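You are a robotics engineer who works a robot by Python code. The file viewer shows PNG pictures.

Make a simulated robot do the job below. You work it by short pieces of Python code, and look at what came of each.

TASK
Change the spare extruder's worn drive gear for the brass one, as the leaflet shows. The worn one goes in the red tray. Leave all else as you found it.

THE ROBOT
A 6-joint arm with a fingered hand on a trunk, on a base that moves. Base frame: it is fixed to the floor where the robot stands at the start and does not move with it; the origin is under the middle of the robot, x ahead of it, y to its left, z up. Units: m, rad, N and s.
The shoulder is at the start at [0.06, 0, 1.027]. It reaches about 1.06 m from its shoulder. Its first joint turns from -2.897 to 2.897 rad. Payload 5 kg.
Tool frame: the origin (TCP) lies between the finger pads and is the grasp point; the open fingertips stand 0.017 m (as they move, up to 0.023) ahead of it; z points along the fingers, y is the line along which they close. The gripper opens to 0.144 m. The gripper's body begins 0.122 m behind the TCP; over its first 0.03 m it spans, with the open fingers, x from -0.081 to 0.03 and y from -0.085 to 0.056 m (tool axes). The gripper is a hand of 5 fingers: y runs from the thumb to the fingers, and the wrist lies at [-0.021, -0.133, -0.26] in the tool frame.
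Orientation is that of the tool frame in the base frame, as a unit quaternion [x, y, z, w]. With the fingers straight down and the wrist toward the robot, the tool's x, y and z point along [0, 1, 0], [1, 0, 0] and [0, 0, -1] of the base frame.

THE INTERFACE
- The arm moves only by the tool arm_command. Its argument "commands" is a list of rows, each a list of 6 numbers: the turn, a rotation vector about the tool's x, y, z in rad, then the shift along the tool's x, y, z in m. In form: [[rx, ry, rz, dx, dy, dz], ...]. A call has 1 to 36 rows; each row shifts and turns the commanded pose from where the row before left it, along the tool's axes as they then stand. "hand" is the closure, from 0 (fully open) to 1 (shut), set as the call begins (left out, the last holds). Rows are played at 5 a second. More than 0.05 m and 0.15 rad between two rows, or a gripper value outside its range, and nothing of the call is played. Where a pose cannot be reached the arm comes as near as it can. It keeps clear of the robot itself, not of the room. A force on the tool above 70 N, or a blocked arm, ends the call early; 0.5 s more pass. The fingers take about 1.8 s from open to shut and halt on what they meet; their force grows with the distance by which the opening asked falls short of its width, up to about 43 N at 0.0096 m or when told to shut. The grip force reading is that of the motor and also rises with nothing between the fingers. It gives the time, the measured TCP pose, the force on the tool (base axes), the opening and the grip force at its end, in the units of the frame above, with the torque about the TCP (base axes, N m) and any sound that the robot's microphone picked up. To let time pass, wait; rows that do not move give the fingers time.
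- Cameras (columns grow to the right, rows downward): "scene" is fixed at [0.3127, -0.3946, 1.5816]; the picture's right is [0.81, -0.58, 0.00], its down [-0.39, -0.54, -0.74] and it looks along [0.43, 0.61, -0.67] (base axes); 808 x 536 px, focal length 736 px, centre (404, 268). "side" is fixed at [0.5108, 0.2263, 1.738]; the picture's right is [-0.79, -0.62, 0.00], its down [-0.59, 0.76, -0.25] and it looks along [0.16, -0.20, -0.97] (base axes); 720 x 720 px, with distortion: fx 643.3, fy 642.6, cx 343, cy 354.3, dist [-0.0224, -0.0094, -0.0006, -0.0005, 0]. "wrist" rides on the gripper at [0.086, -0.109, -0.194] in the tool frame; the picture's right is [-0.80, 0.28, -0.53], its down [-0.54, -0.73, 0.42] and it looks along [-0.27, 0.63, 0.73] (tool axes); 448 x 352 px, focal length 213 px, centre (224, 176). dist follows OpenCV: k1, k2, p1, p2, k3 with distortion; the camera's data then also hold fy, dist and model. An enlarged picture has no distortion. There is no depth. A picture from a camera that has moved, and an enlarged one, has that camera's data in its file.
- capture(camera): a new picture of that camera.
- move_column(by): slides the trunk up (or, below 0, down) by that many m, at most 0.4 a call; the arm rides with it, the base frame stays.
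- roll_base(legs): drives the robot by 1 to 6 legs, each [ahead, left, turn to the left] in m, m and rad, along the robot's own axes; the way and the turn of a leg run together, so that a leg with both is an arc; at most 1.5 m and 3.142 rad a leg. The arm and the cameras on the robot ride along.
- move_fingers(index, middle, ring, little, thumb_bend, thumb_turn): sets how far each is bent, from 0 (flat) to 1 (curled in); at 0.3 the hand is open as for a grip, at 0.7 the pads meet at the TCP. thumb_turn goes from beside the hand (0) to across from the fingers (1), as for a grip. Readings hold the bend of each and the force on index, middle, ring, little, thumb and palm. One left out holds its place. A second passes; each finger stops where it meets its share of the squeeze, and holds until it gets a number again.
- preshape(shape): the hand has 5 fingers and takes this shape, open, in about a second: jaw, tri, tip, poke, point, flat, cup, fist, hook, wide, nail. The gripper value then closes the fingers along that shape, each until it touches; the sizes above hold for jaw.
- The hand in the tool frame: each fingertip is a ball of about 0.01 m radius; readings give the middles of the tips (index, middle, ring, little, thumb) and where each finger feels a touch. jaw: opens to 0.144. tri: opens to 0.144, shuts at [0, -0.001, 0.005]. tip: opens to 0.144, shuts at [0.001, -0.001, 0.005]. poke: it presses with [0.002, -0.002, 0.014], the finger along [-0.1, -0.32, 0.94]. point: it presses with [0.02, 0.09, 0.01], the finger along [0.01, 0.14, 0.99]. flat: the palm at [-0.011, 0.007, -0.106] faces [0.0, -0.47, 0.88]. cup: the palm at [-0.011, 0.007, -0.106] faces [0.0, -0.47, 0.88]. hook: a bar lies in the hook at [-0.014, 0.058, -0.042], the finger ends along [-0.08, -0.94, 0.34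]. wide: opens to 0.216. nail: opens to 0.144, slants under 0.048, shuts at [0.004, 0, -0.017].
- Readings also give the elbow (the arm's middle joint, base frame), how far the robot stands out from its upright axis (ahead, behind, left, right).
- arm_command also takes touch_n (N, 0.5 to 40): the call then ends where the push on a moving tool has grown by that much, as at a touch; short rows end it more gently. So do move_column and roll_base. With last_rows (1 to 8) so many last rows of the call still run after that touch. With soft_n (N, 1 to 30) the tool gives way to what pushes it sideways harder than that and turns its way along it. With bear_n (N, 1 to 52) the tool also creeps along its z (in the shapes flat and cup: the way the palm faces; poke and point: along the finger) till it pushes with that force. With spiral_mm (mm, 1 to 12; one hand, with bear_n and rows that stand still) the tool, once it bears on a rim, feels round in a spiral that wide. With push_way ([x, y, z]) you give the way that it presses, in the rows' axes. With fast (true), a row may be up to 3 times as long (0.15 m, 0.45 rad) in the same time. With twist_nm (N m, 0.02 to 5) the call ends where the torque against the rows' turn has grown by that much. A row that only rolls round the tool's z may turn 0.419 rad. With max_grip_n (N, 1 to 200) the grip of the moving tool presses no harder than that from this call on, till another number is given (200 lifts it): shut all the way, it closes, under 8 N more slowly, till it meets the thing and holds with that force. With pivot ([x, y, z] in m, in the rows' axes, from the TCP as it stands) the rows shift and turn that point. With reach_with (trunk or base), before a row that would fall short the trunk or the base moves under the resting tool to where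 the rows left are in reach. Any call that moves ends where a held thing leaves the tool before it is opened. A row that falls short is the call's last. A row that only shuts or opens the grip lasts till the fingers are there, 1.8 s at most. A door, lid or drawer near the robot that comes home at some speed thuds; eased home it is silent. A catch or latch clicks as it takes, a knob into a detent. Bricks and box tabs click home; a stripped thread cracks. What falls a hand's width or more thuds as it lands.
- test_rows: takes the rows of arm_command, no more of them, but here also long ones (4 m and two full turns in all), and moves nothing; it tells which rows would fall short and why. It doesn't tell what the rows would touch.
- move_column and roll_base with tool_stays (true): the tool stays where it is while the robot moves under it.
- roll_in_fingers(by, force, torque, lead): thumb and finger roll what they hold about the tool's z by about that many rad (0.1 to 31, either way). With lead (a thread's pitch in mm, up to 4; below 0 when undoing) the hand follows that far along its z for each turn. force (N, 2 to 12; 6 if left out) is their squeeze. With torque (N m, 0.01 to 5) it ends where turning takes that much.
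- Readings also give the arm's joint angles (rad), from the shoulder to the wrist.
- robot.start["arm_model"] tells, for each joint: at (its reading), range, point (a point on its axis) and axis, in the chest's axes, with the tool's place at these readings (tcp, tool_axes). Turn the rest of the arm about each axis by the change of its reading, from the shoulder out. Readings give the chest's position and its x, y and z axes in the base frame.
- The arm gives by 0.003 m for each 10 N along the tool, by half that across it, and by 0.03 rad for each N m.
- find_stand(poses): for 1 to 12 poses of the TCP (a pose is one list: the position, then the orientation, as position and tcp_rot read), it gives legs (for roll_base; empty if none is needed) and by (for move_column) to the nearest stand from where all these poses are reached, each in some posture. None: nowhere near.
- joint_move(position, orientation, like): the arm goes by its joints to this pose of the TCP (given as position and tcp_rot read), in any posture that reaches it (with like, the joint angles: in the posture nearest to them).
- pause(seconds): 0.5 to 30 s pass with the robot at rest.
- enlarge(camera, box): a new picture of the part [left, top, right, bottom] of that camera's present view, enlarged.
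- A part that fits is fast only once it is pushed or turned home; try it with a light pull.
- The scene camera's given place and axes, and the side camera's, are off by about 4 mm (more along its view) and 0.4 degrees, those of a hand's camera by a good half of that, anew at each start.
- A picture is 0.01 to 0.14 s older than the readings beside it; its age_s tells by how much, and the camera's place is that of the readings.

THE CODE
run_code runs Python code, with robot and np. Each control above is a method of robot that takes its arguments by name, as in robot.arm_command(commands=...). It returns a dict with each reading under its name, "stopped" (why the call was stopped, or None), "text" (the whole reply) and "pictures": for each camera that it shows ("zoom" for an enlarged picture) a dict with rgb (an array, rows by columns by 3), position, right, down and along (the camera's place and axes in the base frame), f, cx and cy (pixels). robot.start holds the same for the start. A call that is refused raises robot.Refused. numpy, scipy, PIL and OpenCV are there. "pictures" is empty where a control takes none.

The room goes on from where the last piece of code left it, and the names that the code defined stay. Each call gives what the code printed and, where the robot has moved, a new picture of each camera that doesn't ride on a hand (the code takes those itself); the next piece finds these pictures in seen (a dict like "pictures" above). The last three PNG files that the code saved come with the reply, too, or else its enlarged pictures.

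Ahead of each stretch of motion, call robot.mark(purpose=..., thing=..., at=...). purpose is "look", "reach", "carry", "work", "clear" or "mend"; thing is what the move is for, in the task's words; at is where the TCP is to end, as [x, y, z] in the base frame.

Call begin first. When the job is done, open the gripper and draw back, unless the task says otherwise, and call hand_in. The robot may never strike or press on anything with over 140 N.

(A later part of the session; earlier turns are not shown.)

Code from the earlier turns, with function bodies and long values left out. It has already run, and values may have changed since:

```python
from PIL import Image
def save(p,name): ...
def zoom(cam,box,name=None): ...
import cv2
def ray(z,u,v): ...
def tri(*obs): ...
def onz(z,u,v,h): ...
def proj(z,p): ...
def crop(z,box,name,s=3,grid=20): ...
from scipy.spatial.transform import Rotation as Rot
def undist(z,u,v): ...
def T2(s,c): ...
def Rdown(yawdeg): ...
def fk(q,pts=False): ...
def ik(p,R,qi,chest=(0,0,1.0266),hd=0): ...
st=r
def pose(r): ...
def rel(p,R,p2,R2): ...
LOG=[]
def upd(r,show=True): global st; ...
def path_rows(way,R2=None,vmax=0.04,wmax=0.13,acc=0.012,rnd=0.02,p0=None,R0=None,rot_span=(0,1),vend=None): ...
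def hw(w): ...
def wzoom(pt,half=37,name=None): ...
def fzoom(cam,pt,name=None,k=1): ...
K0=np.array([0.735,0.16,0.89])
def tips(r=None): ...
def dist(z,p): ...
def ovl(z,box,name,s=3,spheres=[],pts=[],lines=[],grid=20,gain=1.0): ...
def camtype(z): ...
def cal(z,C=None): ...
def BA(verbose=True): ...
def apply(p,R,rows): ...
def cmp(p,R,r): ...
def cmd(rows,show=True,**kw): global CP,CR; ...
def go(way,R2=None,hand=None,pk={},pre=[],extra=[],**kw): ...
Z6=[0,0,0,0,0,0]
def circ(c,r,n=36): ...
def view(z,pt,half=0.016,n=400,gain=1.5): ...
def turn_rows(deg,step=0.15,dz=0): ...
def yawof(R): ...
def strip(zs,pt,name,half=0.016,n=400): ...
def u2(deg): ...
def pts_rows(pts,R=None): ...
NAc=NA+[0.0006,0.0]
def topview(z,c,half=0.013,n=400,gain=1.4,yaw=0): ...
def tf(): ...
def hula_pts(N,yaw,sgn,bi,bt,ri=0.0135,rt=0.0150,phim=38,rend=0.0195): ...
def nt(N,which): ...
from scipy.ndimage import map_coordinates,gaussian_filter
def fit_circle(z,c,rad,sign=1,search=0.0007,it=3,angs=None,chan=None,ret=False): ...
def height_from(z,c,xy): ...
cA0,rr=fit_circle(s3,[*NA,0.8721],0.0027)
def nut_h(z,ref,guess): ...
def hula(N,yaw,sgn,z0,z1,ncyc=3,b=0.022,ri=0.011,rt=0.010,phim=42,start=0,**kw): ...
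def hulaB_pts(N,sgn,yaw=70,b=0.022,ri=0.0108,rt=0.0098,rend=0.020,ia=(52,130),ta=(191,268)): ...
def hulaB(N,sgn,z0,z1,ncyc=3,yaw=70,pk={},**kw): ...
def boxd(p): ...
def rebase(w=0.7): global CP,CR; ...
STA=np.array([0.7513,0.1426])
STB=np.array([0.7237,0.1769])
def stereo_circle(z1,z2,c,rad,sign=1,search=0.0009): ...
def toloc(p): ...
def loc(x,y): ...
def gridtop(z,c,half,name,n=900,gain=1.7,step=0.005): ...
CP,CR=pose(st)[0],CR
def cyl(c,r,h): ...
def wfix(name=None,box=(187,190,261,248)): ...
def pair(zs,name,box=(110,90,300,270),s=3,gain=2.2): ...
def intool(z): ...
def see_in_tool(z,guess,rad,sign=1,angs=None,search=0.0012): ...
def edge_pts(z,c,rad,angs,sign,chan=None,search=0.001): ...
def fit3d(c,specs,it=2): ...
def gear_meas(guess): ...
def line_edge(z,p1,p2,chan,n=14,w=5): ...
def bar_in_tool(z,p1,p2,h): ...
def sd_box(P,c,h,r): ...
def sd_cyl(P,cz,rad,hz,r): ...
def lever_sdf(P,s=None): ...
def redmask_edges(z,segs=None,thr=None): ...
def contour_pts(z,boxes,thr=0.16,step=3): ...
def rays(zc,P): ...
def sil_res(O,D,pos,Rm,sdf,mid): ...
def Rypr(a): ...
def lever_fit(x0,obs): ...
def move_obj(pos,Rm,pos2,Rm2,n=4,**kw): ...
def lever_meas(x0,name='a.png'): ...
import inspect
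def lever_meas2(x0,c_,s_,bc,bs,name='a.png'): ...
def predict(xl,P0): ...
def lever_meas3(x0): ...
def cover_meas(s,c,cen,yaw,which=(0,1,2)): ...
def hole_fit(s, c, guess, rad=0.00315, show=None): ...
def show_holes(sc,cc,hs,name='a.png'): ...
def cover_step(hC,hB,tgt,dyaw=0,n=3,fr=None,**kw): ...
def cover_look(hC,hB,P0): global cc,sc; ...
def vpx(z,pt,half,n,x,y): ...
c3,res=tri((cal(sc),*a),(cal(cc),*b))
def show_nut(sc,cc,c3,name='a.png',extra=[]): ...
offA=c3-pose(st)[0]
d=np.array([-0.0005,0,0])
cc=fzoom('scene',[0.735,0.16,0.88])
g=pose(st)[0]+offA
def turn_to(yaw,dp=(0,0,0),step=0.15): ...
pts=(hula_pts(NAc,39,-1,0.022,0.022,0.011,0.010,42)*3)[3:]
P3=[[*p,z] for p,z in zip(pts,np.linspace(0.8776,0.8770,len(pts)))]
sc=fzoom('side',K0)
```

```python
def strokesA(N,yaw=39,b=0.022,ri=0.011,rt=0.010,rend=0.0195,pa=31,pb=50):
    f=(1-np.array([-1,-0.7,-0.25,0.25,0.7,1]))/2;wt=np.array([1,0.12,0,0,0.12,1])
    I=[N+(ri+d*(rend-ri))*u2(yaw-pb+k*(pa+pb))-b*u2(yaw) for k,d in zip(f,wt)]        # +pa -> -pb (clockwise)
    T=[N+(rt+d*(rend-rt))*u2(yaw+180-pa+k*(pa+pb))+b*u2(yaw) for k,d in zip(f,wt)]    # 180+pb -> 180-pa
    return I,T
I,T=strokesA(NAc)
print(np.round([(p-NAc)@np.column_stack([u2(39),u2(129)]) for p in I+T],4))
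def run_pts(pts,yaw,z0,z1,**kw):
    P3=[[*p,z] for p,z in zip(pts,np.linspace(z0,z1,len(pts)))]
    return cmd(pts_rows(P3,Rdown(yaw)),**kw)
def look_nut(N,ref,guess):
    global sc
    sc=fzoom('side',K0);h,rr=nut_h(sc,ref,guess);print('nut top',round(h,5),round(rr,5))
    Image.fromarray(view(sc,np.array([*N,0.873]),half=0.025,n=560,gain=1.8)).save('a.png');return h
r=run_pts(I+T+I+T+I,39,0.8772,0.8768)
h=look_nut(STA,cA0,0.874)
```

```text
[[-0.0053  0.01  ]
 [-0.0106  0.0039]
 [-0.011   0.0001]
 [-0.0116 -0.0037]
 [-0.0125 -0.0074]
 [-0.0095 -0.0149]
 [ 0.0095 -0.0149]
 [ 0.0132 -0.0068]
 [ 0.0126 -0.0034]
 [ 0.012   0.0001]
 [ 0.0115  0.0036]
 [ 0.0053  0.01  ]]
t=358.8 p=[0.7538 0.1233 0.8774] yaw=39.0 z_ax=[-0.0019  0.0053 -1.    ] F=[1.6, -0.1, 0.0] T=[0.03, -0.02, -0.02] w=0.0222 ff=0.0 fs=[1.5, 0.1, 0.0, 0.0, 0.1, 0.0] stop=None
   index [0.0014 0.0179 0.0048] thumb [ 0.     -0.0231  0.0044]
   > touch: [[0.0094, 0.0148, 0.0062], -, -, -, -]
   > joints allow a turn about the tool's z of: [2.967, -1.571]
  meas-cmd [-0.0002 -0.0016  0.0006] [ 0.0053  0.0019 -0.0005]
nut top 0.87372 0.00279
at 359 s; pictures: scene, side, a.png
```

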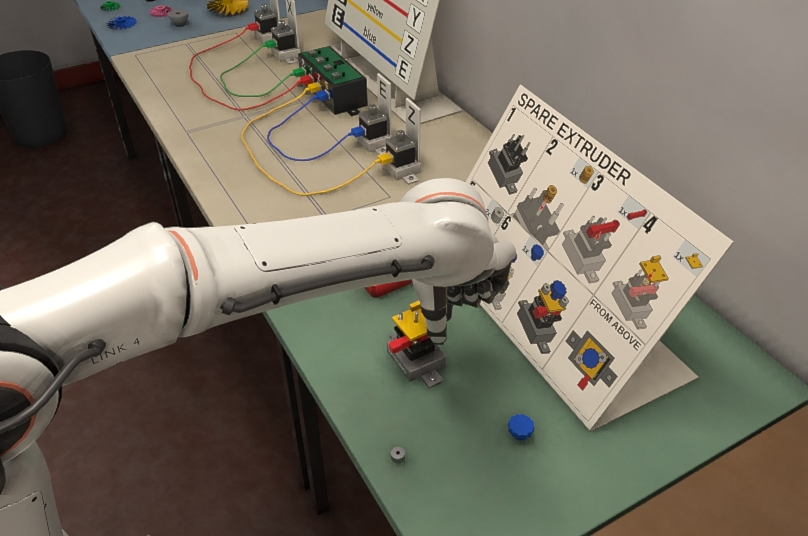

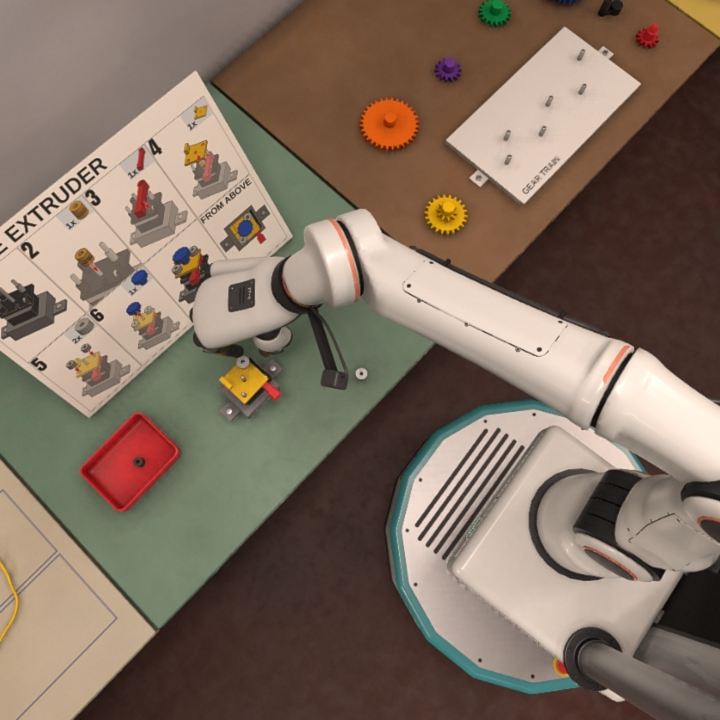

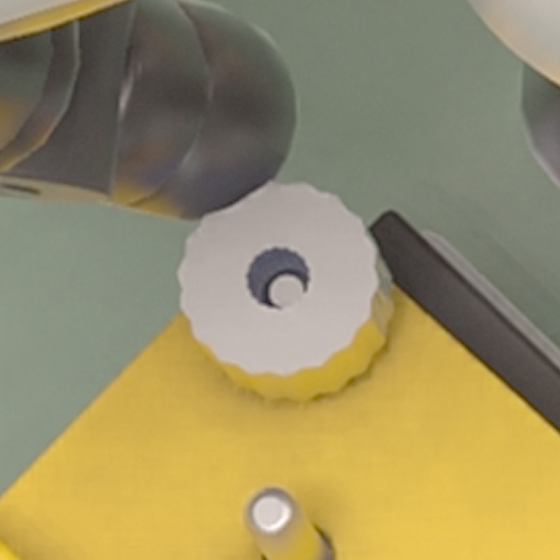

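```python
rebase(0.3)
r=run_pts((T+I)*3,39,0.8768,0.8764)
h=look_nut(STA,cA0,h-0.0007)
if h>0.8724:
    rebase(0.3)
    r=run_pts((T+I)*3,39,0.8764,0.8762)
    h=look_nut(STA,cA0,h-0.0007)
```

```text
t=366.7 p=[0.7545 0.1238 0.8788] yaw=39.0 z_ax=[-0.0009  0.0027 -1.    ] F=[0.2, -0.4, 0.1] T=[0.03, -0.02, 0.01] w=0.0198 ff=0.0 fs=[0.9, 0.0, 0.1, 0.0, 0.0, 0.0] stop=None
   index [0.0005 0.0159 0.005 ] thumb [-0.0004 -0.0229  0.0052]
   > touch: [[0.0104, 0.0142, 0.0059], -, -, -, -]
   > joints allow a turn about the tool's z of: [2.967, -1.571]
  meas-cmd [ 0.0005 -0.0011  0.0024] [ 0.0027  0.0009 -0.0005]
nut top 0.87276 0.00279
t=374.4 p=[0.7535 0.124  0.8762] yaw=39.0 z_ax=[-0.0019  0.0053 -1.    ] F=[1.4, -0.3, 0.1] T=[-0.04, 0.0, -0.02] w=0.021 ff=0.1 fs=[1.7, 0.0, 0.0, 0.1, 0.1, 0.1] stop=None
   index [0.0016 0.0169 0.0052] thumb [ 0.0004 -0.0219  0.0038]
   > touch: [[0.0093, 0.0148, 0.0048], -, -, -, -]
   > joints allow a turn about the tool's z of: [2.967, -1.571]
  meas-cmd [-0.0005 -0.0009  0.    ] [ 0.0053  0.0019 -0.0005]
nut top 0.87191 0.00279
at 374 s; pictures: scene, side, a.png
```

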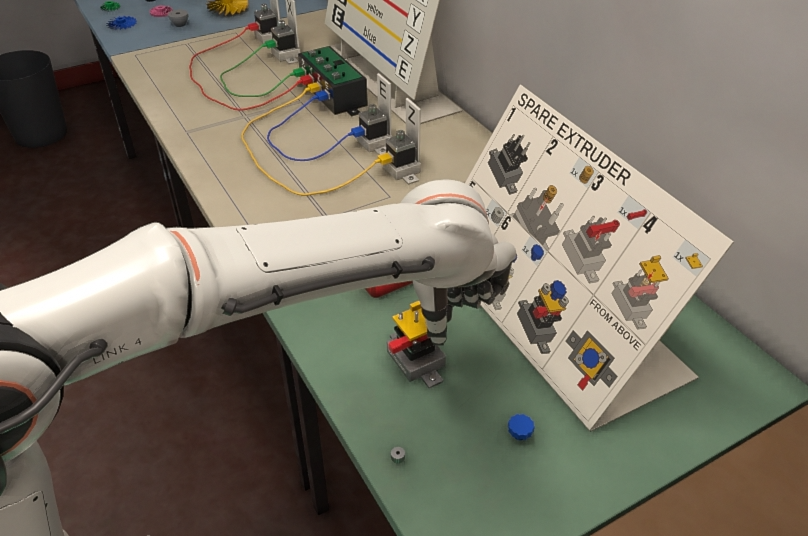

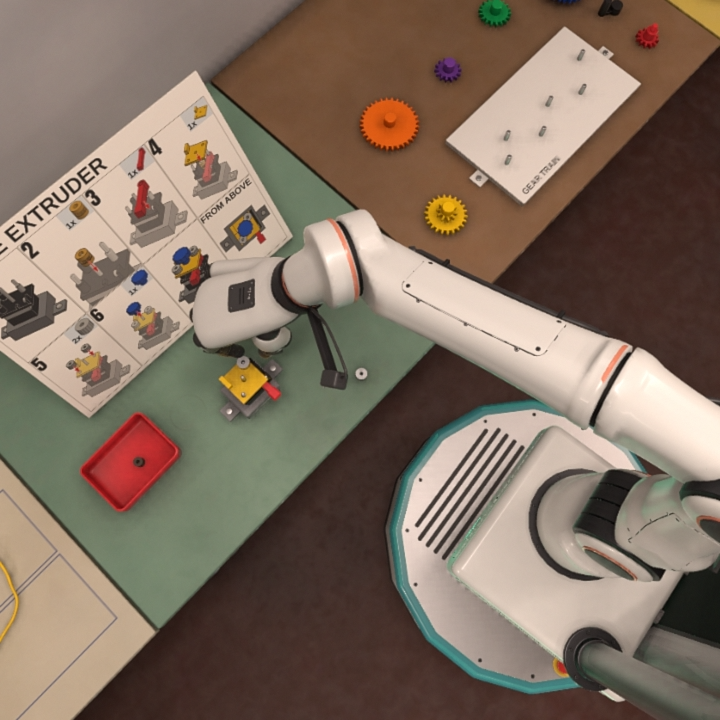

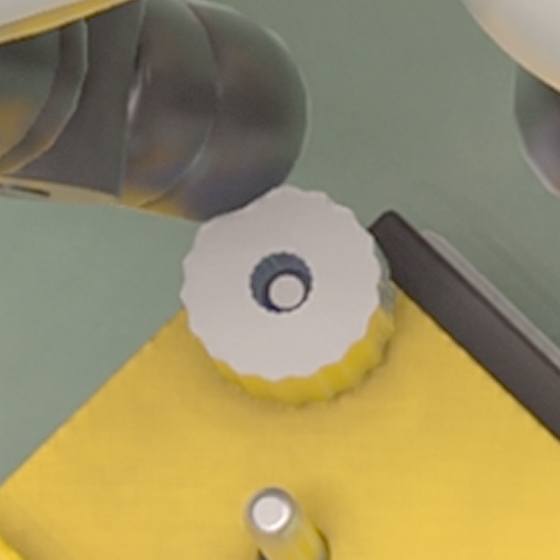

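```python
robot.mark(purpose='work',thing='first thumb nut: tighten',at=[0.7519,0.1427,0.8762])
rebase(0.6)
rows=[];p,R=CP,CR;T0=np.array([0.7519,0.1427,0.8763])
for fp,yaw in [(0.45,39),(0.85,43),(1,51),(1,59),(1,66),(1,70)]:
    q=CP+(T0-CP)*fp;Rq=Rdown(yaw);rows.append(rel(p,R,q,Rq));p,R=q,Rq
r=cmd(rows,hand=float(hw(0.025)))
print(np.mean(tips(),0)[:2]-STA)
h=look_nut(STA,cA0,0.8719);sA_pre=sc
```

```text
t=376.0 p=[0.7517 0.1426 0.8753] yaw=70.0 z_ax=[ 0.0009 -0.0063 -1.    ] F=[0.1, 0.3, 0.3] T=[0.0, -0.04, 0.0] w=0.0248 ff=0.1 fs=[0.0, 0.0, 0.1, 0.0, 0.0, 0.1] stop=None
   index [0.001  0.0224 0.0056] thumb [ 0.0004 -0.0243  0.0041]
   > joints allow a turn about the tool's z of: [3.491, -1.047]
  meas-cmd [-0.0002 -0.0001 -0.001 ] [-0.0063 -0.0009 -0.0006]
[-0.0006 -0.0007]
nut top 0.87191 0.00279
at 376 s; pictures: scene, side, a.png
```

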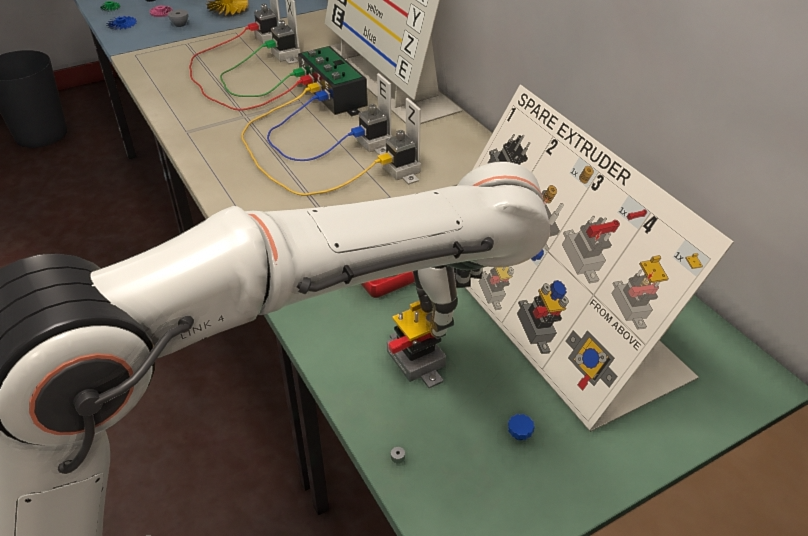

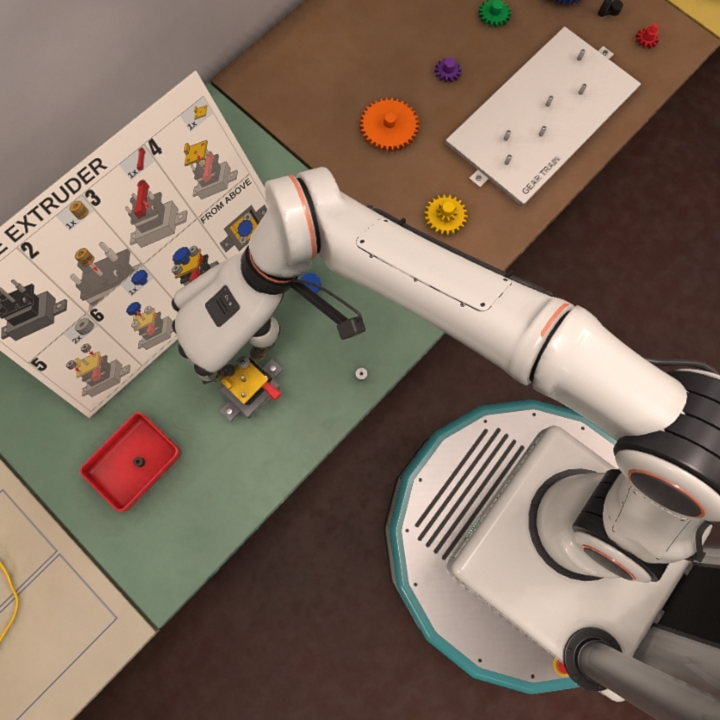

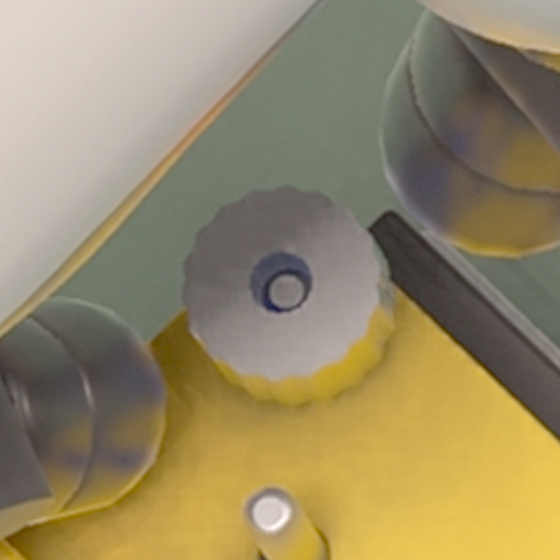

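```python
r=cmd(pts_rows([CP+[0.0003,0.0003,0.0003]])+[Z6]*2,hand=1.0,max_grip_n=10)
r=cmd(turn_to(0,(0,0,0),step=0.09),twist_nm=0.09)
r=robot.pause(seconds=0.5);upd(r,True)
h=look_nut(STA,cA0,0.8718)
```

```text
t=377.7 p=[0.7519 0.1429 0.8755] yaw=69.7 z_ax=[ 0.0025 -0.0086 -1.    ] F=[0.5, 0.2, 0.6] T=[0.0, -0.02, -0.01] w=0.0125 ff=10.1 fs=[9.0, 0.0, 0.0, 0.0, 8.5, 0.0] stop=None
   index [0.0007 0.0163 0.0055] thumb [ 0.     -0.0182  0.0037]
   > mean force: [1.41, 0.02, 0.29]
   > touch: [[0.0034, 0.009, 0.0063], -, -, -, [-0.0014, -0.009, 0.0055]]
   > joints allow a turn about the tool's z of: [3.491, -1.047]
  meas-cmd [-0.0003 -0.0001 -0.0011] [-0.0086 -0.0026 -0.0049]
t=380.9 p=[0.7513 0.1427 0.8774] yaw=0.1 z_ax=[ 0.0057  0.     -1.    ] F=[-1.2, -2.5, 1.9] T=[-0.03, 0.03, 0.05] w=0.0133 ff=10.5 fs=[6.7, 0.1, 0.0, 0.0, 9.3, 0.1] stop=None
   index [0.0006 0.0146 0.005 ] thumb [-0.0008 -0.0172  0.0032]
   > touch: [[0.0007, 0.0076, 0.0088], -, -, -, [0.0008, -0.0093, 0.0065]]
   > joints allow a turn about the tool's z of: [2.269, -2.269]
  meas-cmd [-0.0009 -0.0003  0.0008] [-0.     -0.0057  0.0014]
t=381.4 p=[0.7513 0.1427 0.8773] yaw=0.2 z_ax=[ 0.0057  0.     -1.    ] F=[-1.6, -2.6, 1.9] T=[-0.02, 0.07, 0.03] w=0.0133 ff=9.8 fs=[6.9, 0.0, 0.1, 0.1, 9.6, 0.0] stop=None
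   index [0.0006 0.0146 0.005 ] thumb [-0.0008 -0.0172  0.0032]
   > mean force: [-1.75, -2.27, 1.68]
   > touch: [[0.0007, 0.0081, 0.008], -, -, -, [0.0014, -0.0091, 0.0067]]
nut top 0.87268 0.00241
at 381 s; pictures: scene, side, a.png
```

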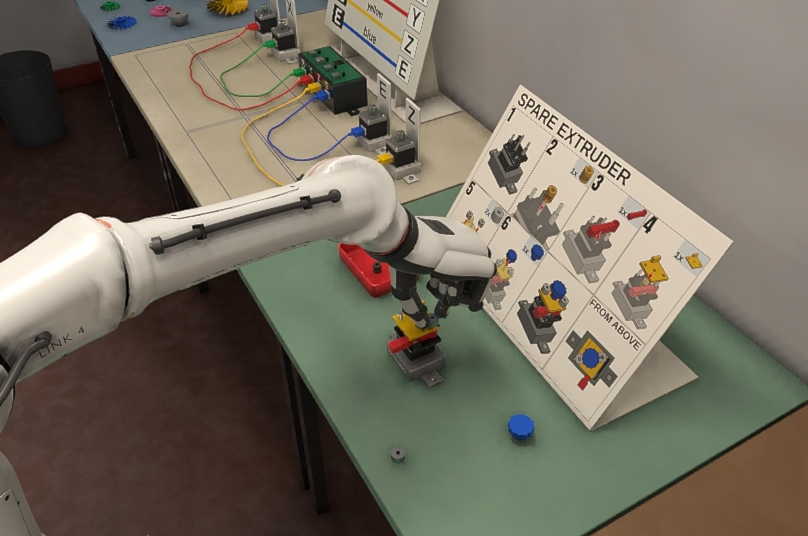

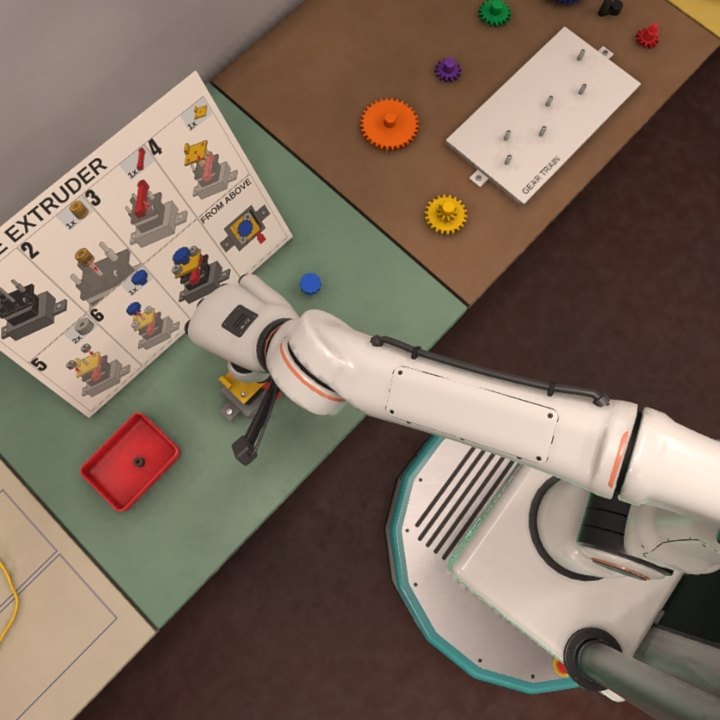

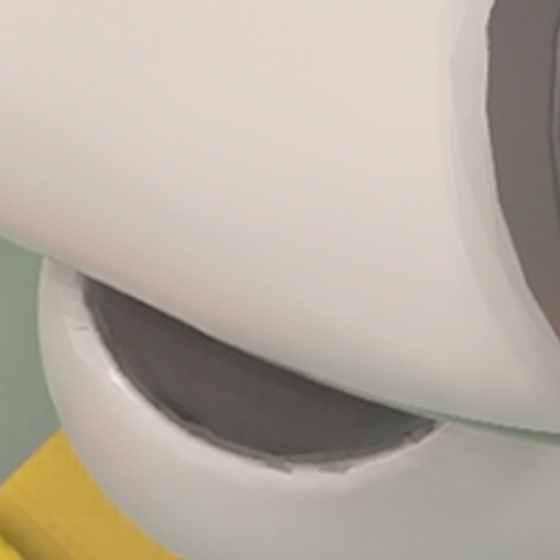

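```python
def knurl(z,c,n=None):
    z=cal(z);g=z['rgb'].astype(float);g=g[...,0]+g[...,2]-2*g[...,1]*0+0
    return None
rebase(0.4)
T0=np.array([0.7519,0.1427,0.8765])
r=cmd([Z6]+turn_to(72,T0-CP),hand=float(hw(0.024)))
h=look_nut(STA,cA0,0.8718)
Image.fromarray(np.hstack([topview(z,[*cA0[:2],0.8718],half=0.012,n=500,gain=1.6) for z in (sA_pre,sc)])).save('b.png')
```

```text
t=384.9 p=[0.7538 0.1421 0.8776] yaw=71.8 z_ax=[-0.0029 -0.0056 -1.    ] F=[-0.5, 0.2, 0.1] T=[-0.01, 0.0, -0.03] w=0.0244 ff=0.0 fs=[0.0, 0.0, 0.0, 0.0, 0.0, 0.0] stop=None
   index [0.001  0.023  0.0051] thumb [ 0.0005 -0.0231  0.0042]
   > joints allow a turn about the tool's z of: [3.491, -0.873]
  meas-cmd [ 0.0019 -0.0006  0.0011] [-0.0064  0.0032 -0.0033]
nut top 0.87185 0.00279
at 385 s; pictures: scene, side, a.png, b.png
```

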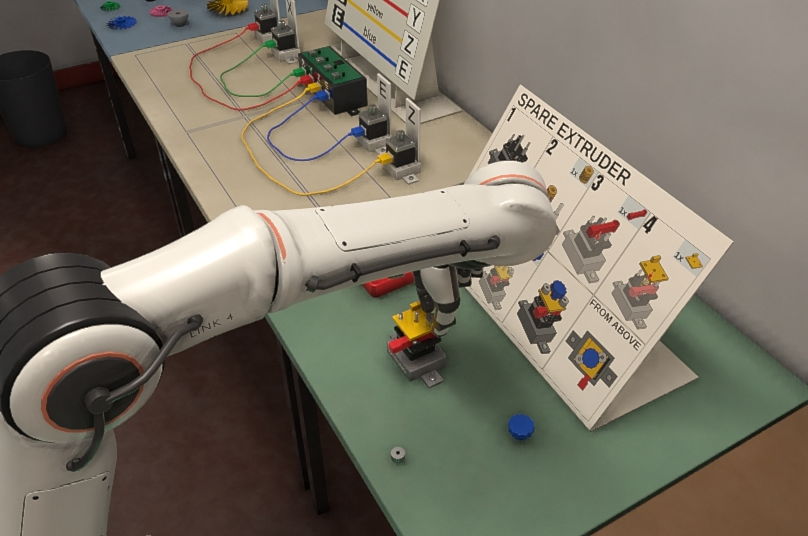

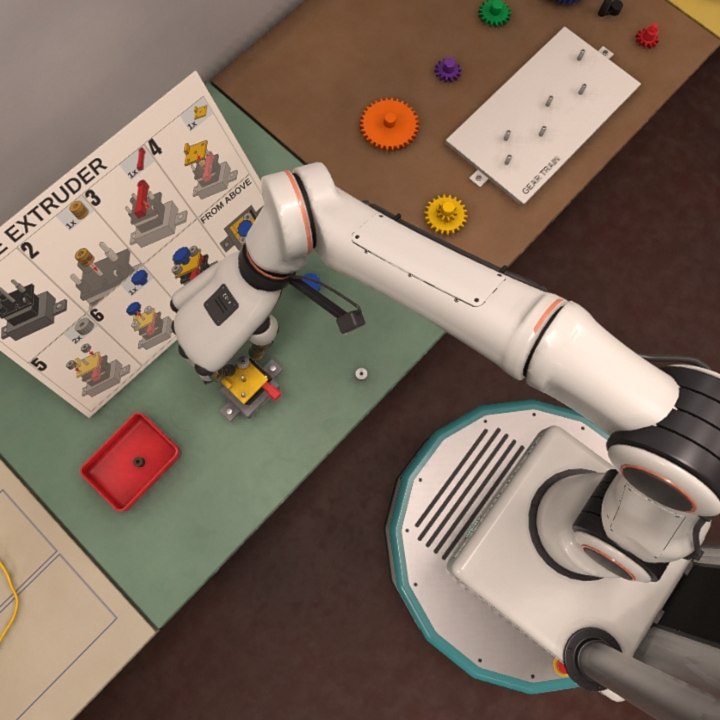

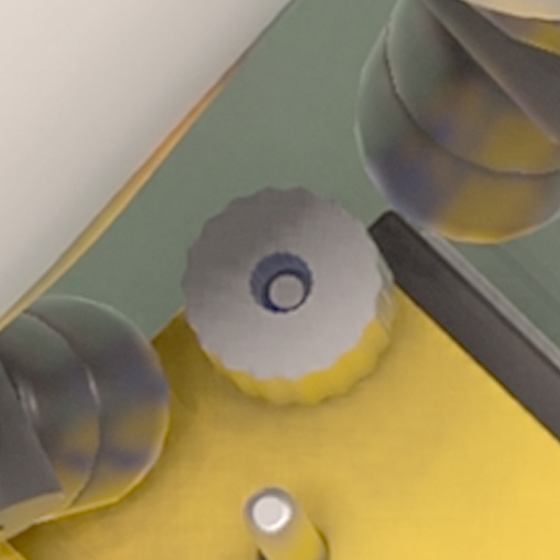

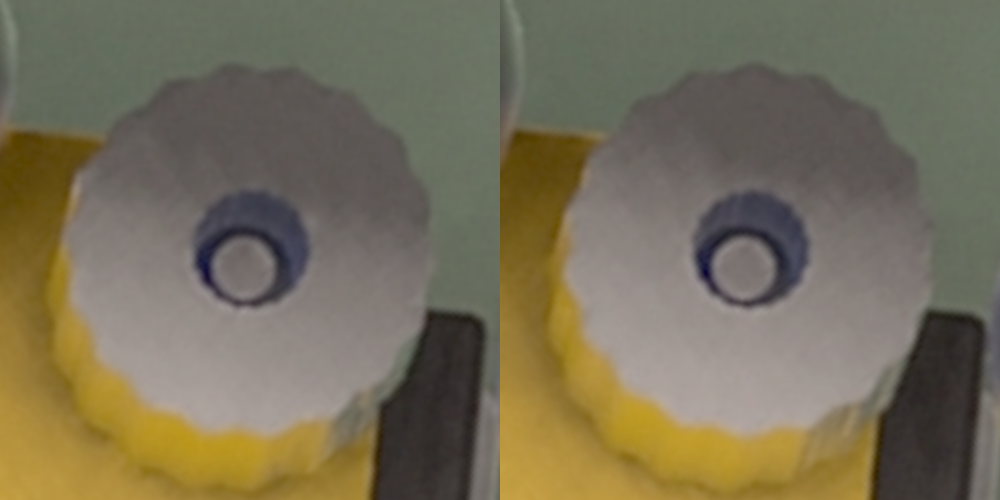

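```python
def knurl(z,c,angs,nk=18,show=False):
    z=cal(z);img=z['rgb'].astype(float);c=np.array(c,float)
    A=np.radians(np.asarray(angs,float));rs=np.linspace(0.0078,0.0095,52)
    Pw=c+np.stack([np.outer(np.cos(A),rs),np.outer(np.sin(A),rs),np.zeros((len(A),len(rs)))],-1)-z['position']
    w=Pw@z['along'];u=z['cx']+z['f']*(Pw@z['right'])/w;v=z['cy']+z['f']*(Pw@z['down'])/w
    pr=np.stack([map_coordinates(gaussian_filter(img[...,k],0.6),[v,u],order=3) for k in range(3)],-1)
    a=pr[:,:8].mean(1);b=pr[:,-8:].mean(1);d=b-a;n=np.linalg.norm(d,axis=1)
    t=np.clip(((pr-a[:,None])*d[:,None]).sum(2)/n[:,None]**2,0,1);r=rs[-1]-t.mean(1)*(rs[-1]-rs[0])
    W=np.minimum(n,40);best=[]
    for k in ([nk] if not show else range(14,23)):
        M=np.column_stack([np.cos(k*A),np.sin(k*A),np.ones_like(A),np.cos(A),np.sin(A)])
        x=np.linalg.lstsq(M*W[:,None],r*W,rcond=None)[0];best.append((k,round(np.hypot(*x[:2])*1e3,3),round(np.degrees(np.arctan2(x[1],x[0]))/k%(360/k),2)))
    return best
for z in (sA_pre,sc): print(knurl(z,[*cA0[:2],0.8719],np.r_[-50:30:1,120:210:1],show=True))
sA_1=sc
q=robot.capture(camera='wrist');print([k for k in q.keys()]);print(q['text'][:300])
```

```text
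[(14, np.float64(0.013), np.float64(3.48)), (15, np.float64(0.018), np.float64(23.55)), (16, np.float64(0.091), np.float64(8.33)), (17, np.float64(0.054), np.float64(18.87)), (18, np.float64(0.14), np.float64(6.36)), (19, np.float64(0.045), np.float64(14.9)), (20, np.float64(0.085), np.float64(4.84)), (21, np.float64(0.004), np.float64(8.9)), (22, np.float64(0.013), np.float64(8.22))]
[(14, np.float64(0.013), np.float64(0.79)), (15, np.float64(0.004), np.float64(3.87)), (16, np.float64(0.097), np.float64(22.43)), (17, np.float64(0.034), np.float64(9.58)), (18, np.float64(0.141), np.float64(18.38)), (19, np.float64(0.035), np.float64(7.08)), (20, np.float64(0.089), np.float64(15.05)), (21, np.float64(0.006), np.float64(10.13)), (22, np.float64(0.009), np.float64(7.2))]
['stopped', 'text', 'taken', 'pictures']
taken
at 385 s; pictures: none, as the robot has not moved
```

```python
rebase(0.8)
r=cmd(pts_rows([CP+[-0.0012,0.0004,-0.0015]])+[Z6]*2,hand=1.0,max_grip_n=10)
sA_2=fzoom('side',K0);y0=np.degrees(np.arctan2(*pose(st)[1][1::-1,1]))
r=cmd(turn_to(40,(0,0,0),step=0.08),twist_nm=0.09)
h=look_nut(STA,cA0,0.8718);y1=np.degrees(np.arctan2(*pose(st)[1][1::-1,1]))
print('hand turned',y1-y0)
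for z in (sA_1,sA_2,sc): print(knurl(z,[*cA0[:2],0.8718],np.r_[-40:-5:1,120:185:1]))
```

```text
t=386.0 p=[0.7512 0.1435 0.876 ] yaw=71.9 z_ax=[-0.0026 -0.0036 -1.    ] F=[1.6, 0.6, 0.8] T=[0.0, -0.01, 0.0] w=0.0156 ff=10.0 fs=[8.2, 0.0, 0.0, 0.0, 7.9, 0.0] stop=None
   index [0.0008 0.0157 0.0043] thumb [ 0.0001 -0.0171  0.0039]
   > mean force: [1.31, 0.6, 0.65]
   > touch: [[-0.0003, 0.0089, 0.0049], -, -, -, [0.0, -0.0091, 0.0052]]
   > joints allow a turn about the tool's z of: [3.491, -0.873]
  meas-cmd [-0.001   0.0009  0.0001] [-0.0026  0.002  -0.0001]
t=388.0 p=[0.7511 0.1427 0.8762] yaw=40.2 z_ax=[-0.0027 -0.001  -1.    ] F=[0.0, 1.3, 0.2] T=[0.0, -0.01, 0.06] w=0.0148 ff=10.0 fs=[9.1, 0.1, 0.0, 0.0, 7.8, 0.0] stop=None
   index [0.0022 0.0149 0.0041] thumb [-0.0021 -0.0179  0.0034]
   > touch: [[0.0013, 0.0076, 0.0049], -, -, -, [-0.0009, -0.0082, 0.0044]]
   > joints allow a turn about the tool's z of: [2.967, -1.571]
  meas-cmd [-0.0011  0.0001  0.0003] [-0.0004  0.0016  0.0035]
nut top 0.87181 0.00279
hand turned -31.74009386274323
[(18, np.float64(0.133), np.float64(18.16))]
[(18, np.float64(0.136), np.float64(17.99))]
[(18, np.float64(0.117), np.float64(15.4))]
at 388 s; pictures: scene, side, a.png
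```

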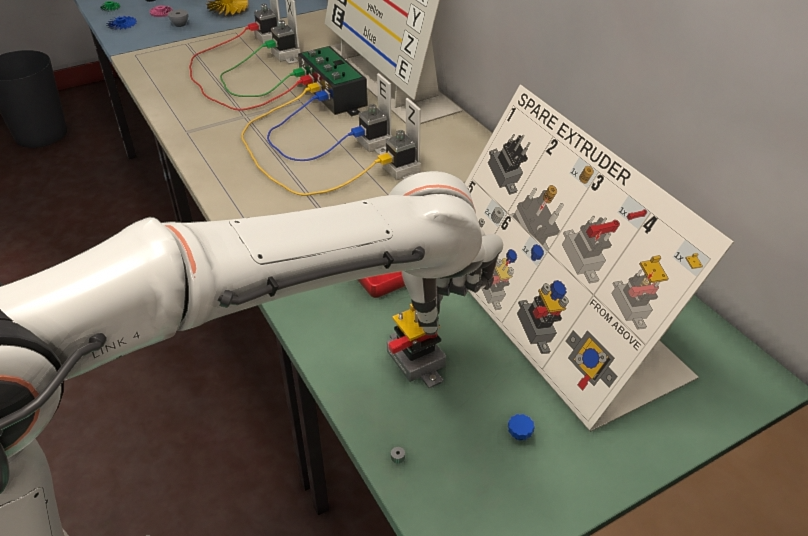

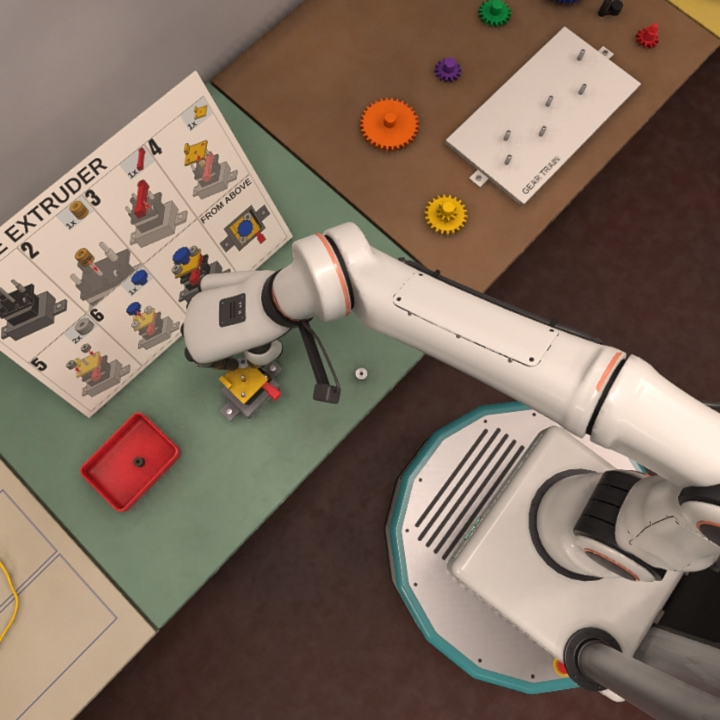

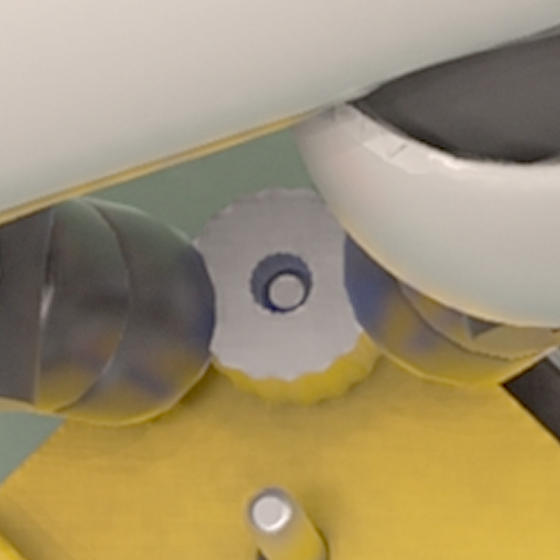

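```python
w_a=wfix()
r=cmd(turn_to(15,(0,0,0),step=0.07),twist_nm=0.07)
w_b=wfix()
r=robot.pause(seconds=0.5);upd(r,True)
Image.fromarray(np.hstack([cv2.resize((255*(z['rgb']/255.)**(1/1.8)).astype(np.uint8)[100:300,90:290],None,fx=2.8,fy=2.8,interpolation=cv2.INTER_CUBIC) for z in (w_a,w_b)])).save('a.png')
```

```text
t=389.8 p=[0.7513 0.1426 0.8766] yaw=15.4 z_ax=[-0.0048  0.0036 -1.    ] F=[0.0, 1.1, 0.5] T=[-0.02, 0.02, 0.1] w=0.0153 ff=10.0 fs=[9.7, 0.1, 0.1, 0.1, 8.4, 0.0] stop=None
   index [0.001  0.0165 0.0063] thumb [ 0.     -0.0173  0.0031]
   > touch: [[0.0006, 0.0092, 0.0063], -, -, -, [0.0006, -0.009, 0.0044]]
   > joints allow a turn about the tool's z of: [2.443, -1.92]
  meas-cmd [-0.0009 -0.      0.0007] [0.0037 0.0035 0.0076]
t=390.3 p=[0.7513 0.1426 0.8764] yaw=15.1 z_ax=[-0.0032  0.0024 -1.    ] F=[0.0, 0.5, 1.3] T=[-0.02, 0.02, 0.1] w=0.0153 ff=10.1 fs=[9.5, 0.0, 0.1, 0.0, 8.7, 0.0] stop=None
   index [0.001  0.0165 0.0063] thumb [ 0.     -0.0173  0.0031]
   > mean force: [0.44, 0.83, 0.8]
   > touch: [[-0.0005, 0.0092, 0.0056], -, -, -, [0.0013, -0.0093, 0.0053]]
at 390 s; pictures: scene, side, a.png
```

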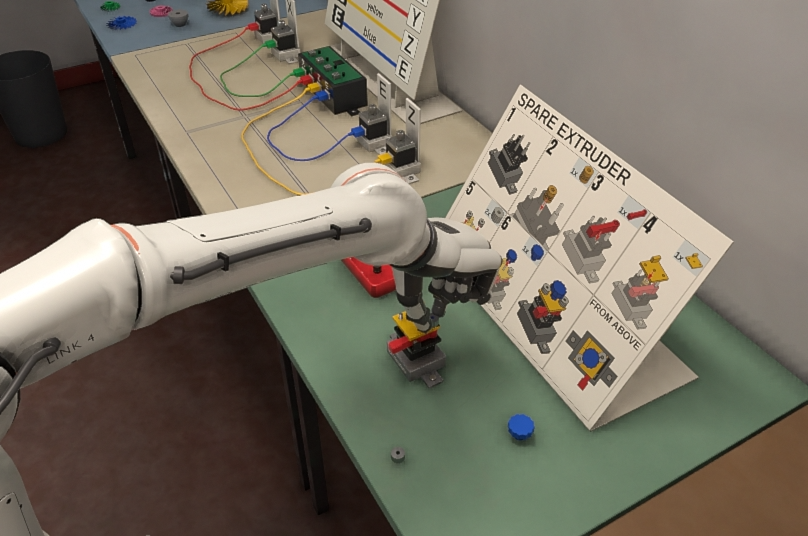

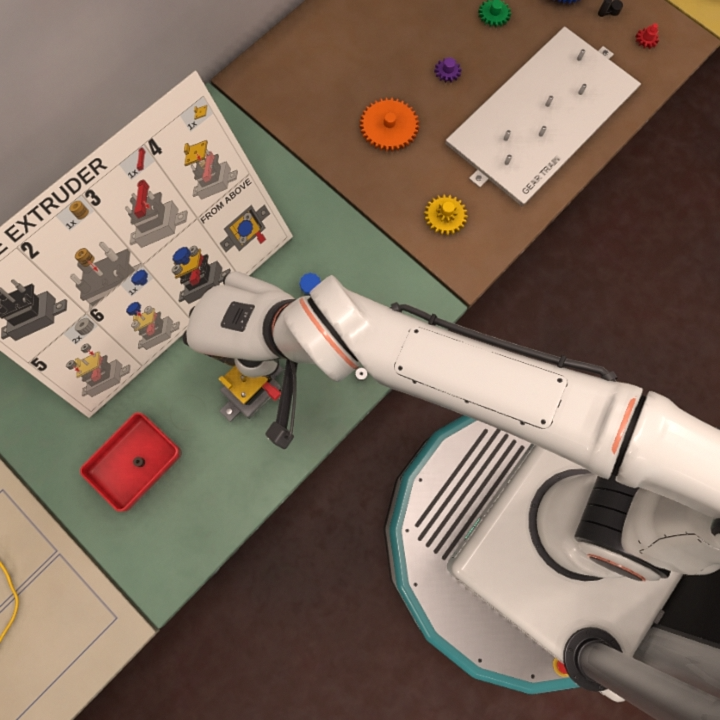

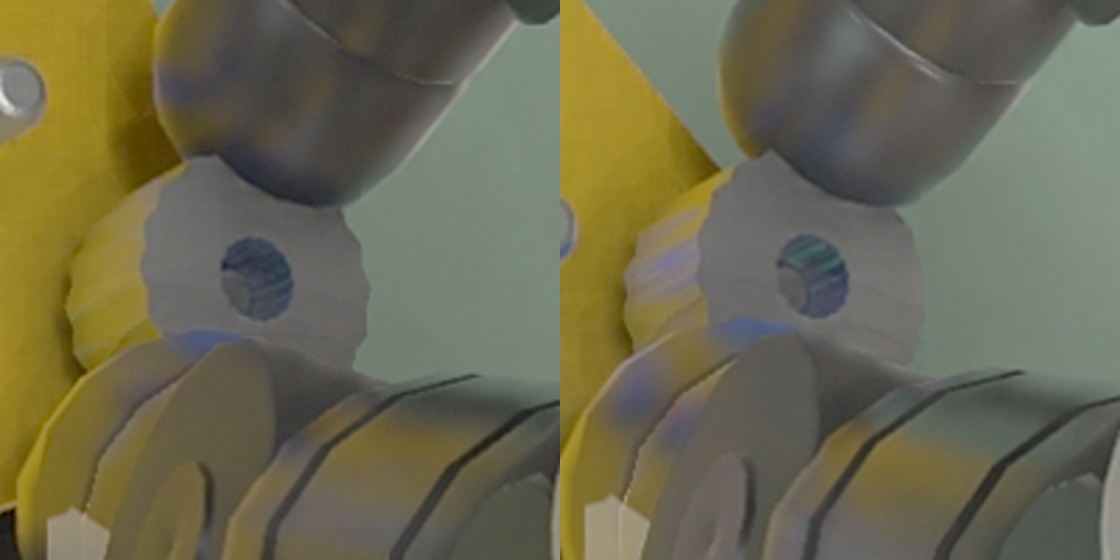

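```python
def wknurl(z,N=STA,zz=0.8718):
    c,rr=fit_circle(z,[*N,zz],0.0028,search=0.0018,chan=[1,0,-0.3])
    c,rr=fit_circle(z,c,0.0028,search=0.0006,chan=[1,0,-0.3])
    yaw=np.degrees(np.arctan2(*z['tool'][1][1::-1,1]))
    return c,rr,round(yaw,1),knurl(z,c,yaw+np.r_[-130:-50:1])
for z in (w_a,w_b): print(wknurl(z))
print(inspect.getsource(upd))
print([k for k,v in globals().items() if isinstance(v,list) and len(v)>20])
```

```text
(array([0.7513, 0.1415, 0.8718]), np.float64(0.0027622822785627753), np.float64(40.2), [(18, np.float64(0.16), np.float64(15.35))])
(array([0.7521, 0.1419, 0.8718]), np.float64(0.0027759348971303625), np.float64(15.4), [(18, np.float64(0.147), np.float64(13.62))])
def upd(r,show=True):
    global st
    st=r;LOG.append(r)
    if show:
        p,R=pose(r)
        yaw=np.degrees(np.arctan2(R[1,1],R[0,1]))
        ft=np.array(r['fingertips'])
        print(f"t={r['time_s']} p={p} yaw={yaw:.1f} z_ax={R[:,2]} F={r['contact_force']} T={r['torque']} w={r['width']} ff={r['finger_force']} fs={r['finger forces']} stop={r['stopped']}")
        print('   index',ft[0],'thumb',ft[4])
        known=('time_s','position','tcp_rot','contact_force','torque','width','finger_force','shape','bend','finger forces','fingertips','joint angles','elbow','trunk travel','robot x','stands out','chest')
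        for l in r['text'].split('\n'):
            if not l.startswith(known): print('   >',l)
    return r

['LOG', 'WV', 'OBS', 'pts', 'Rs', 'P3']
at 390 s; pictures: none, as the robot has not moved
```

```python
for r_ in LOG:
    p,R=pose(r_)
    if (np.linalg.norm(p[:2]-STA)<0.005 or np.linalg.norm(p[:2]-STB)<0.005) and p[2]<0.882 and r_['finger_force']>3:
        print(r_['time_s'],p,round(np.degrees(np.arctan2(R[1,1],R[0,1])),1),'Tz',r_['torque'][2],'ff',r_['finger_force'],(r_['stopped'] or '')[:60], [l for l in r_['text'].split('\n') if 'sound' in l or 'roll' in l])
```

```text
71.4 [0.7521 0.1424 0.8762] -4.1 Tz -0.02 ff 8.6  []
74.3 [0.7555 0.1428 0.8755] 85.8 Tz -0.02 ff 9.1  []
81.9 [0.7519 0.1429 0.8754] 39.1 Tz -0.01 ff 8.0  []
133.2 [0.7515 0.1422 0.8739] 39.1 Tz -0.06 ff 6.7  []
134.4 [0.7506 0.1426 0.8743] 39.1 Tz 0.01 ff 7.0 stopped in row 4: the force on the tool changed by as much a []
139.6 [0.7511 0.1429 0.8787] 69.0 Tz 0.01 ff 7.3  []
154.9 [0.7237 0.1763 0.8769] 86.7 Tz -0.04 ff 10.2  []
204.1 [0.7222 0.1747 0.8757] 79.1 Tz 0.02 ff 6.5  []
342.5 [0.7511 0.1435 0.8781] 83.7 Tz -0.02 ff 7.0 stopped in row 6: the force on the tool changed by as much a []
344.4 [0.7521 0.1439 0.8776] 39.1 Tz 0.04 ff 6.9  []
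377.7 [0.7519 0.1429 0.8755] 69.7 Tz -0.01 ff 10.1  []
380.9 [0.7513 0.1427 0.8774] 0.1 Tz 0.05 ff 10.5  []
381.4 [0.7513 0.1427 0.8773] 0.2 Tz 0.03 ff 9.8  []
386.0 [0.7512 0.1435 0.876 ] 71.9 Tz 0.0 ff 10.0  []
388.0 [0.7511 0.1427 0.8762] 40.2 Tz 0.06 ff 10.0  []
389.8 [0.7513 0.1426 0.8766] 15.4 Tz 0.1 ff 10.0  []
390.3 [0.7513 0.1426 0.8764] 15.1 Tz 0.1 ff 10.1  []
at 390 s; pictures: none, as the robot has not moved
```

```python
r=cmd(turn_to(5,(0,0,0),step=0.06),twist_nm=0.08)
w_c=wfix()
print(wknurl(w_c))
```

```text
t=391.4 p=[0.7522 0.1447 0.8764] yaw=5.1 z_ax=[-0.0016  0.0042 -1.    ] F=[0.5, 2.6, 0.5] T=[0.01, 0.02, 0.07] w=0.0154 ff=10.4 fs=[7.1, 0.0, 0.1, 0.0, 5.9, 0.0] stop=None
   index [0.0009 0.0148 0.0051] thumb [ 0.0043 -0.0161  0.0027]
   > touch: [[-0.0008, 0.0088, 0.0062], -, -, -, [0.0004, -0.009, 0.0053]]
   > joints allow a turn about the tool's z of: [2.269, -2.094]
  meas-cmd [-0.      0.0021  0.0005] [0.004  0.0004 0.0018]
(array([0.7505, 0.1421, 0.8718]), np.float64(0.0027464264266985755), np.float64(5.1), [(18, np.float64(0.039), np.float64(3.3))])
at 391 s; pictures: scene, side, 540_zoom.png
```

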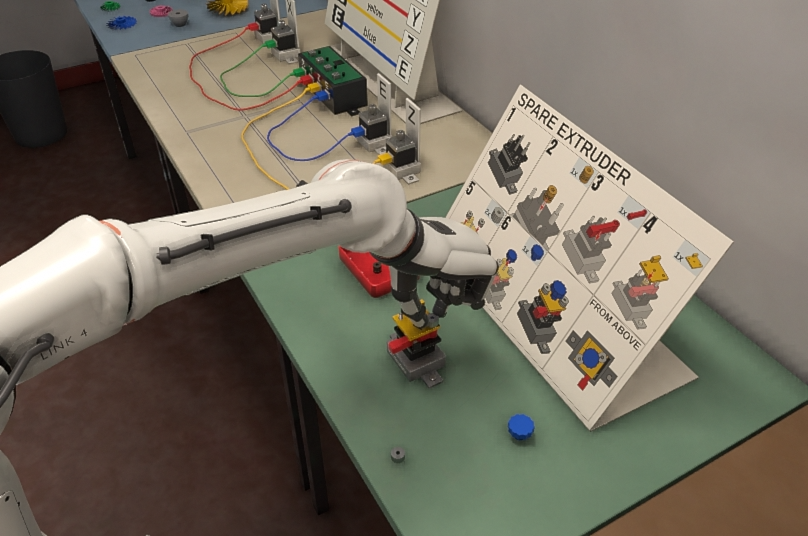

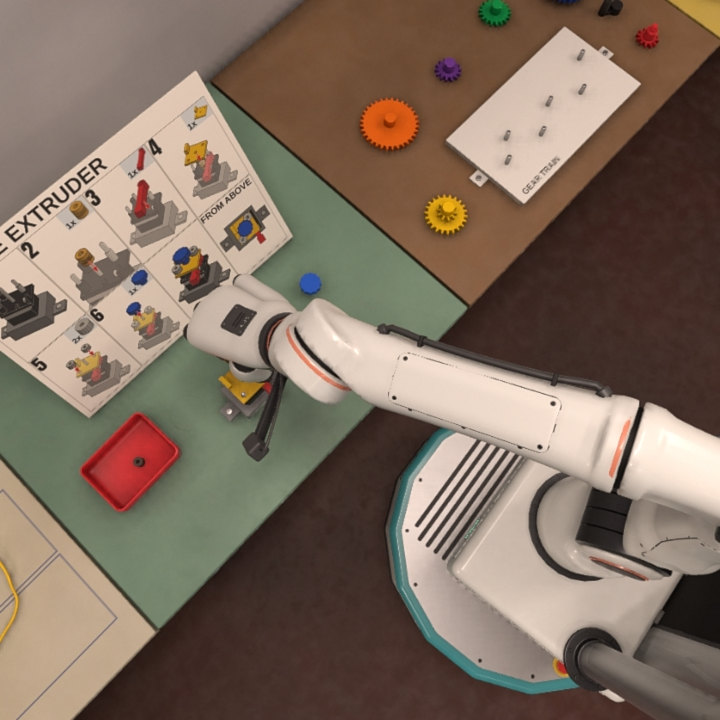

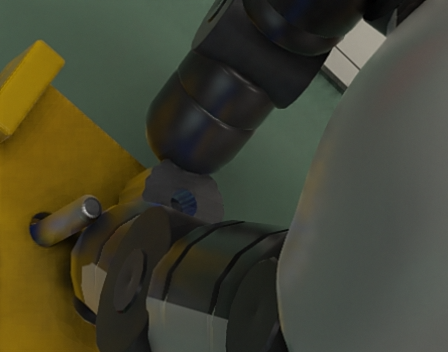

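```python
ims=[]
for z in (w_a,w_b,w_c):
    c,rr,yaw,_=wknurl(z)
    print(yaw,c,knurl(z,c,yaw+np.r_[-110:-45:1]),knurl(z,c,yaw+np.r_[-95:-40:1]))
    ims.append(topview(z,c,half=0.012,n=400,gain=2.0))
Image.fromarray(np.hstack(ims)).save('a.png')
```

```text
40.2 [0.7513 0.1415 0.8718] [(18, np.float64(0.166), np.float64(15.39))] [(18, np.float64(0.178), np.float64(15.3))]
15.4 [0.7521 0.1419 0.8718] [(18, np.float64(0.113), np.float64(14.6))] [(18, np.float64(0.109), np.float64(15.77))]
5.1 [0.7505 0.1421 0.8718] [(18, np.float64(0.055), np.float64(8.28))] [(18, np.float64(0.088), np.float64(8.3))]
at 391 s; pictures: a.png
```

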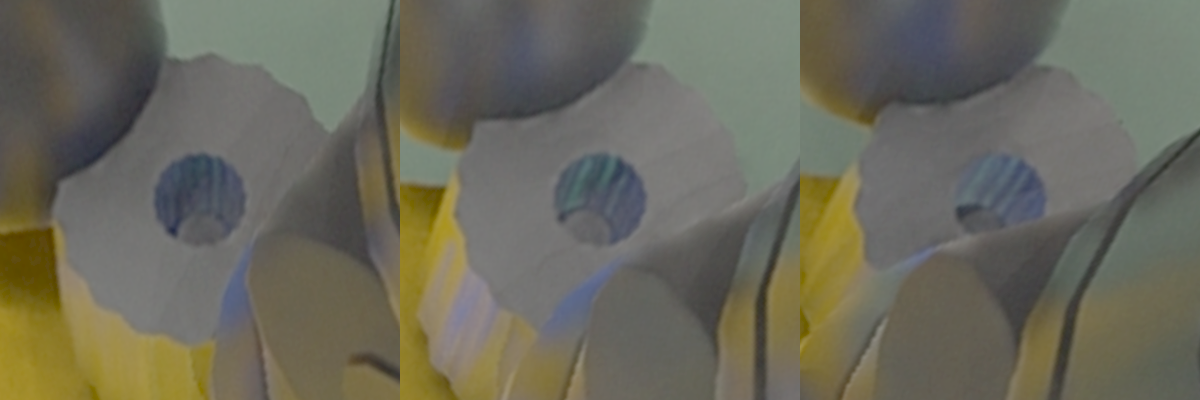

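```python
rebase(0.4)
T0=np.array([0.7512,0.1428,0.8760])
r=cmd([Z6]+turn_to(74,T0-CP),hand=float(hw(0.024)))
h=look_nut(STA,cA0,0.8718);sA_3=sc
print(np.mean(tips(),0)[:2]-STA)
for z in (sA_pre,sA_1,sA_3): print(knurl(z,[*cA0[:2],0.8718],np.r_[-40:-5:1,120:185:1]))
for n in ('s3b','s4','s3','s_k','s1','zs_ex'):
    z=globals()[n];u,v=proj(cal(z),cA0);print(n,round(u),round(v),z['f'])
```

```text
t=394.4 p=[0.7514 0.1424 0.8755] yaw=73.9 z_ax=[ 0.0017 -0.0023 -1.    ] F=[0.0, 0.0, 0.0] T=[-0.02, 0.01, -0.02] w=0.025 ff=0.1 fs=[0.1, 0.0, 0.0, 0.0, 0.1, 0.0] stop=None
   index [-0.0001  0.0221  0.0062] thumb [ 0.0001 -0.0231  0.0039]
   > joints allow a turn about the tool's z of: [3.491, -0.873]
  meas-cmd [ 0.0002 -0.0004 -0.0005] [-0.0014 -0.0028 -0.0017]
nut top 0.87191 0.00279
[-0.     -0.0007]
[(18, np.float64(0.124), np.float64(6.33))]
[(18, np.float64(0.133), np.float64(18.16))]
[(18, np.float64(0.13), np.float64(14.11))]
s3b 366 270 3850.2
s4 366 270 3850.2
s3 360 258 3847.5
s_k -41 828 3850.2
s1 366 270 3850.2
zs_ex 318 210 3847.5
at 394 s; pictures: scene, side, a.png
```

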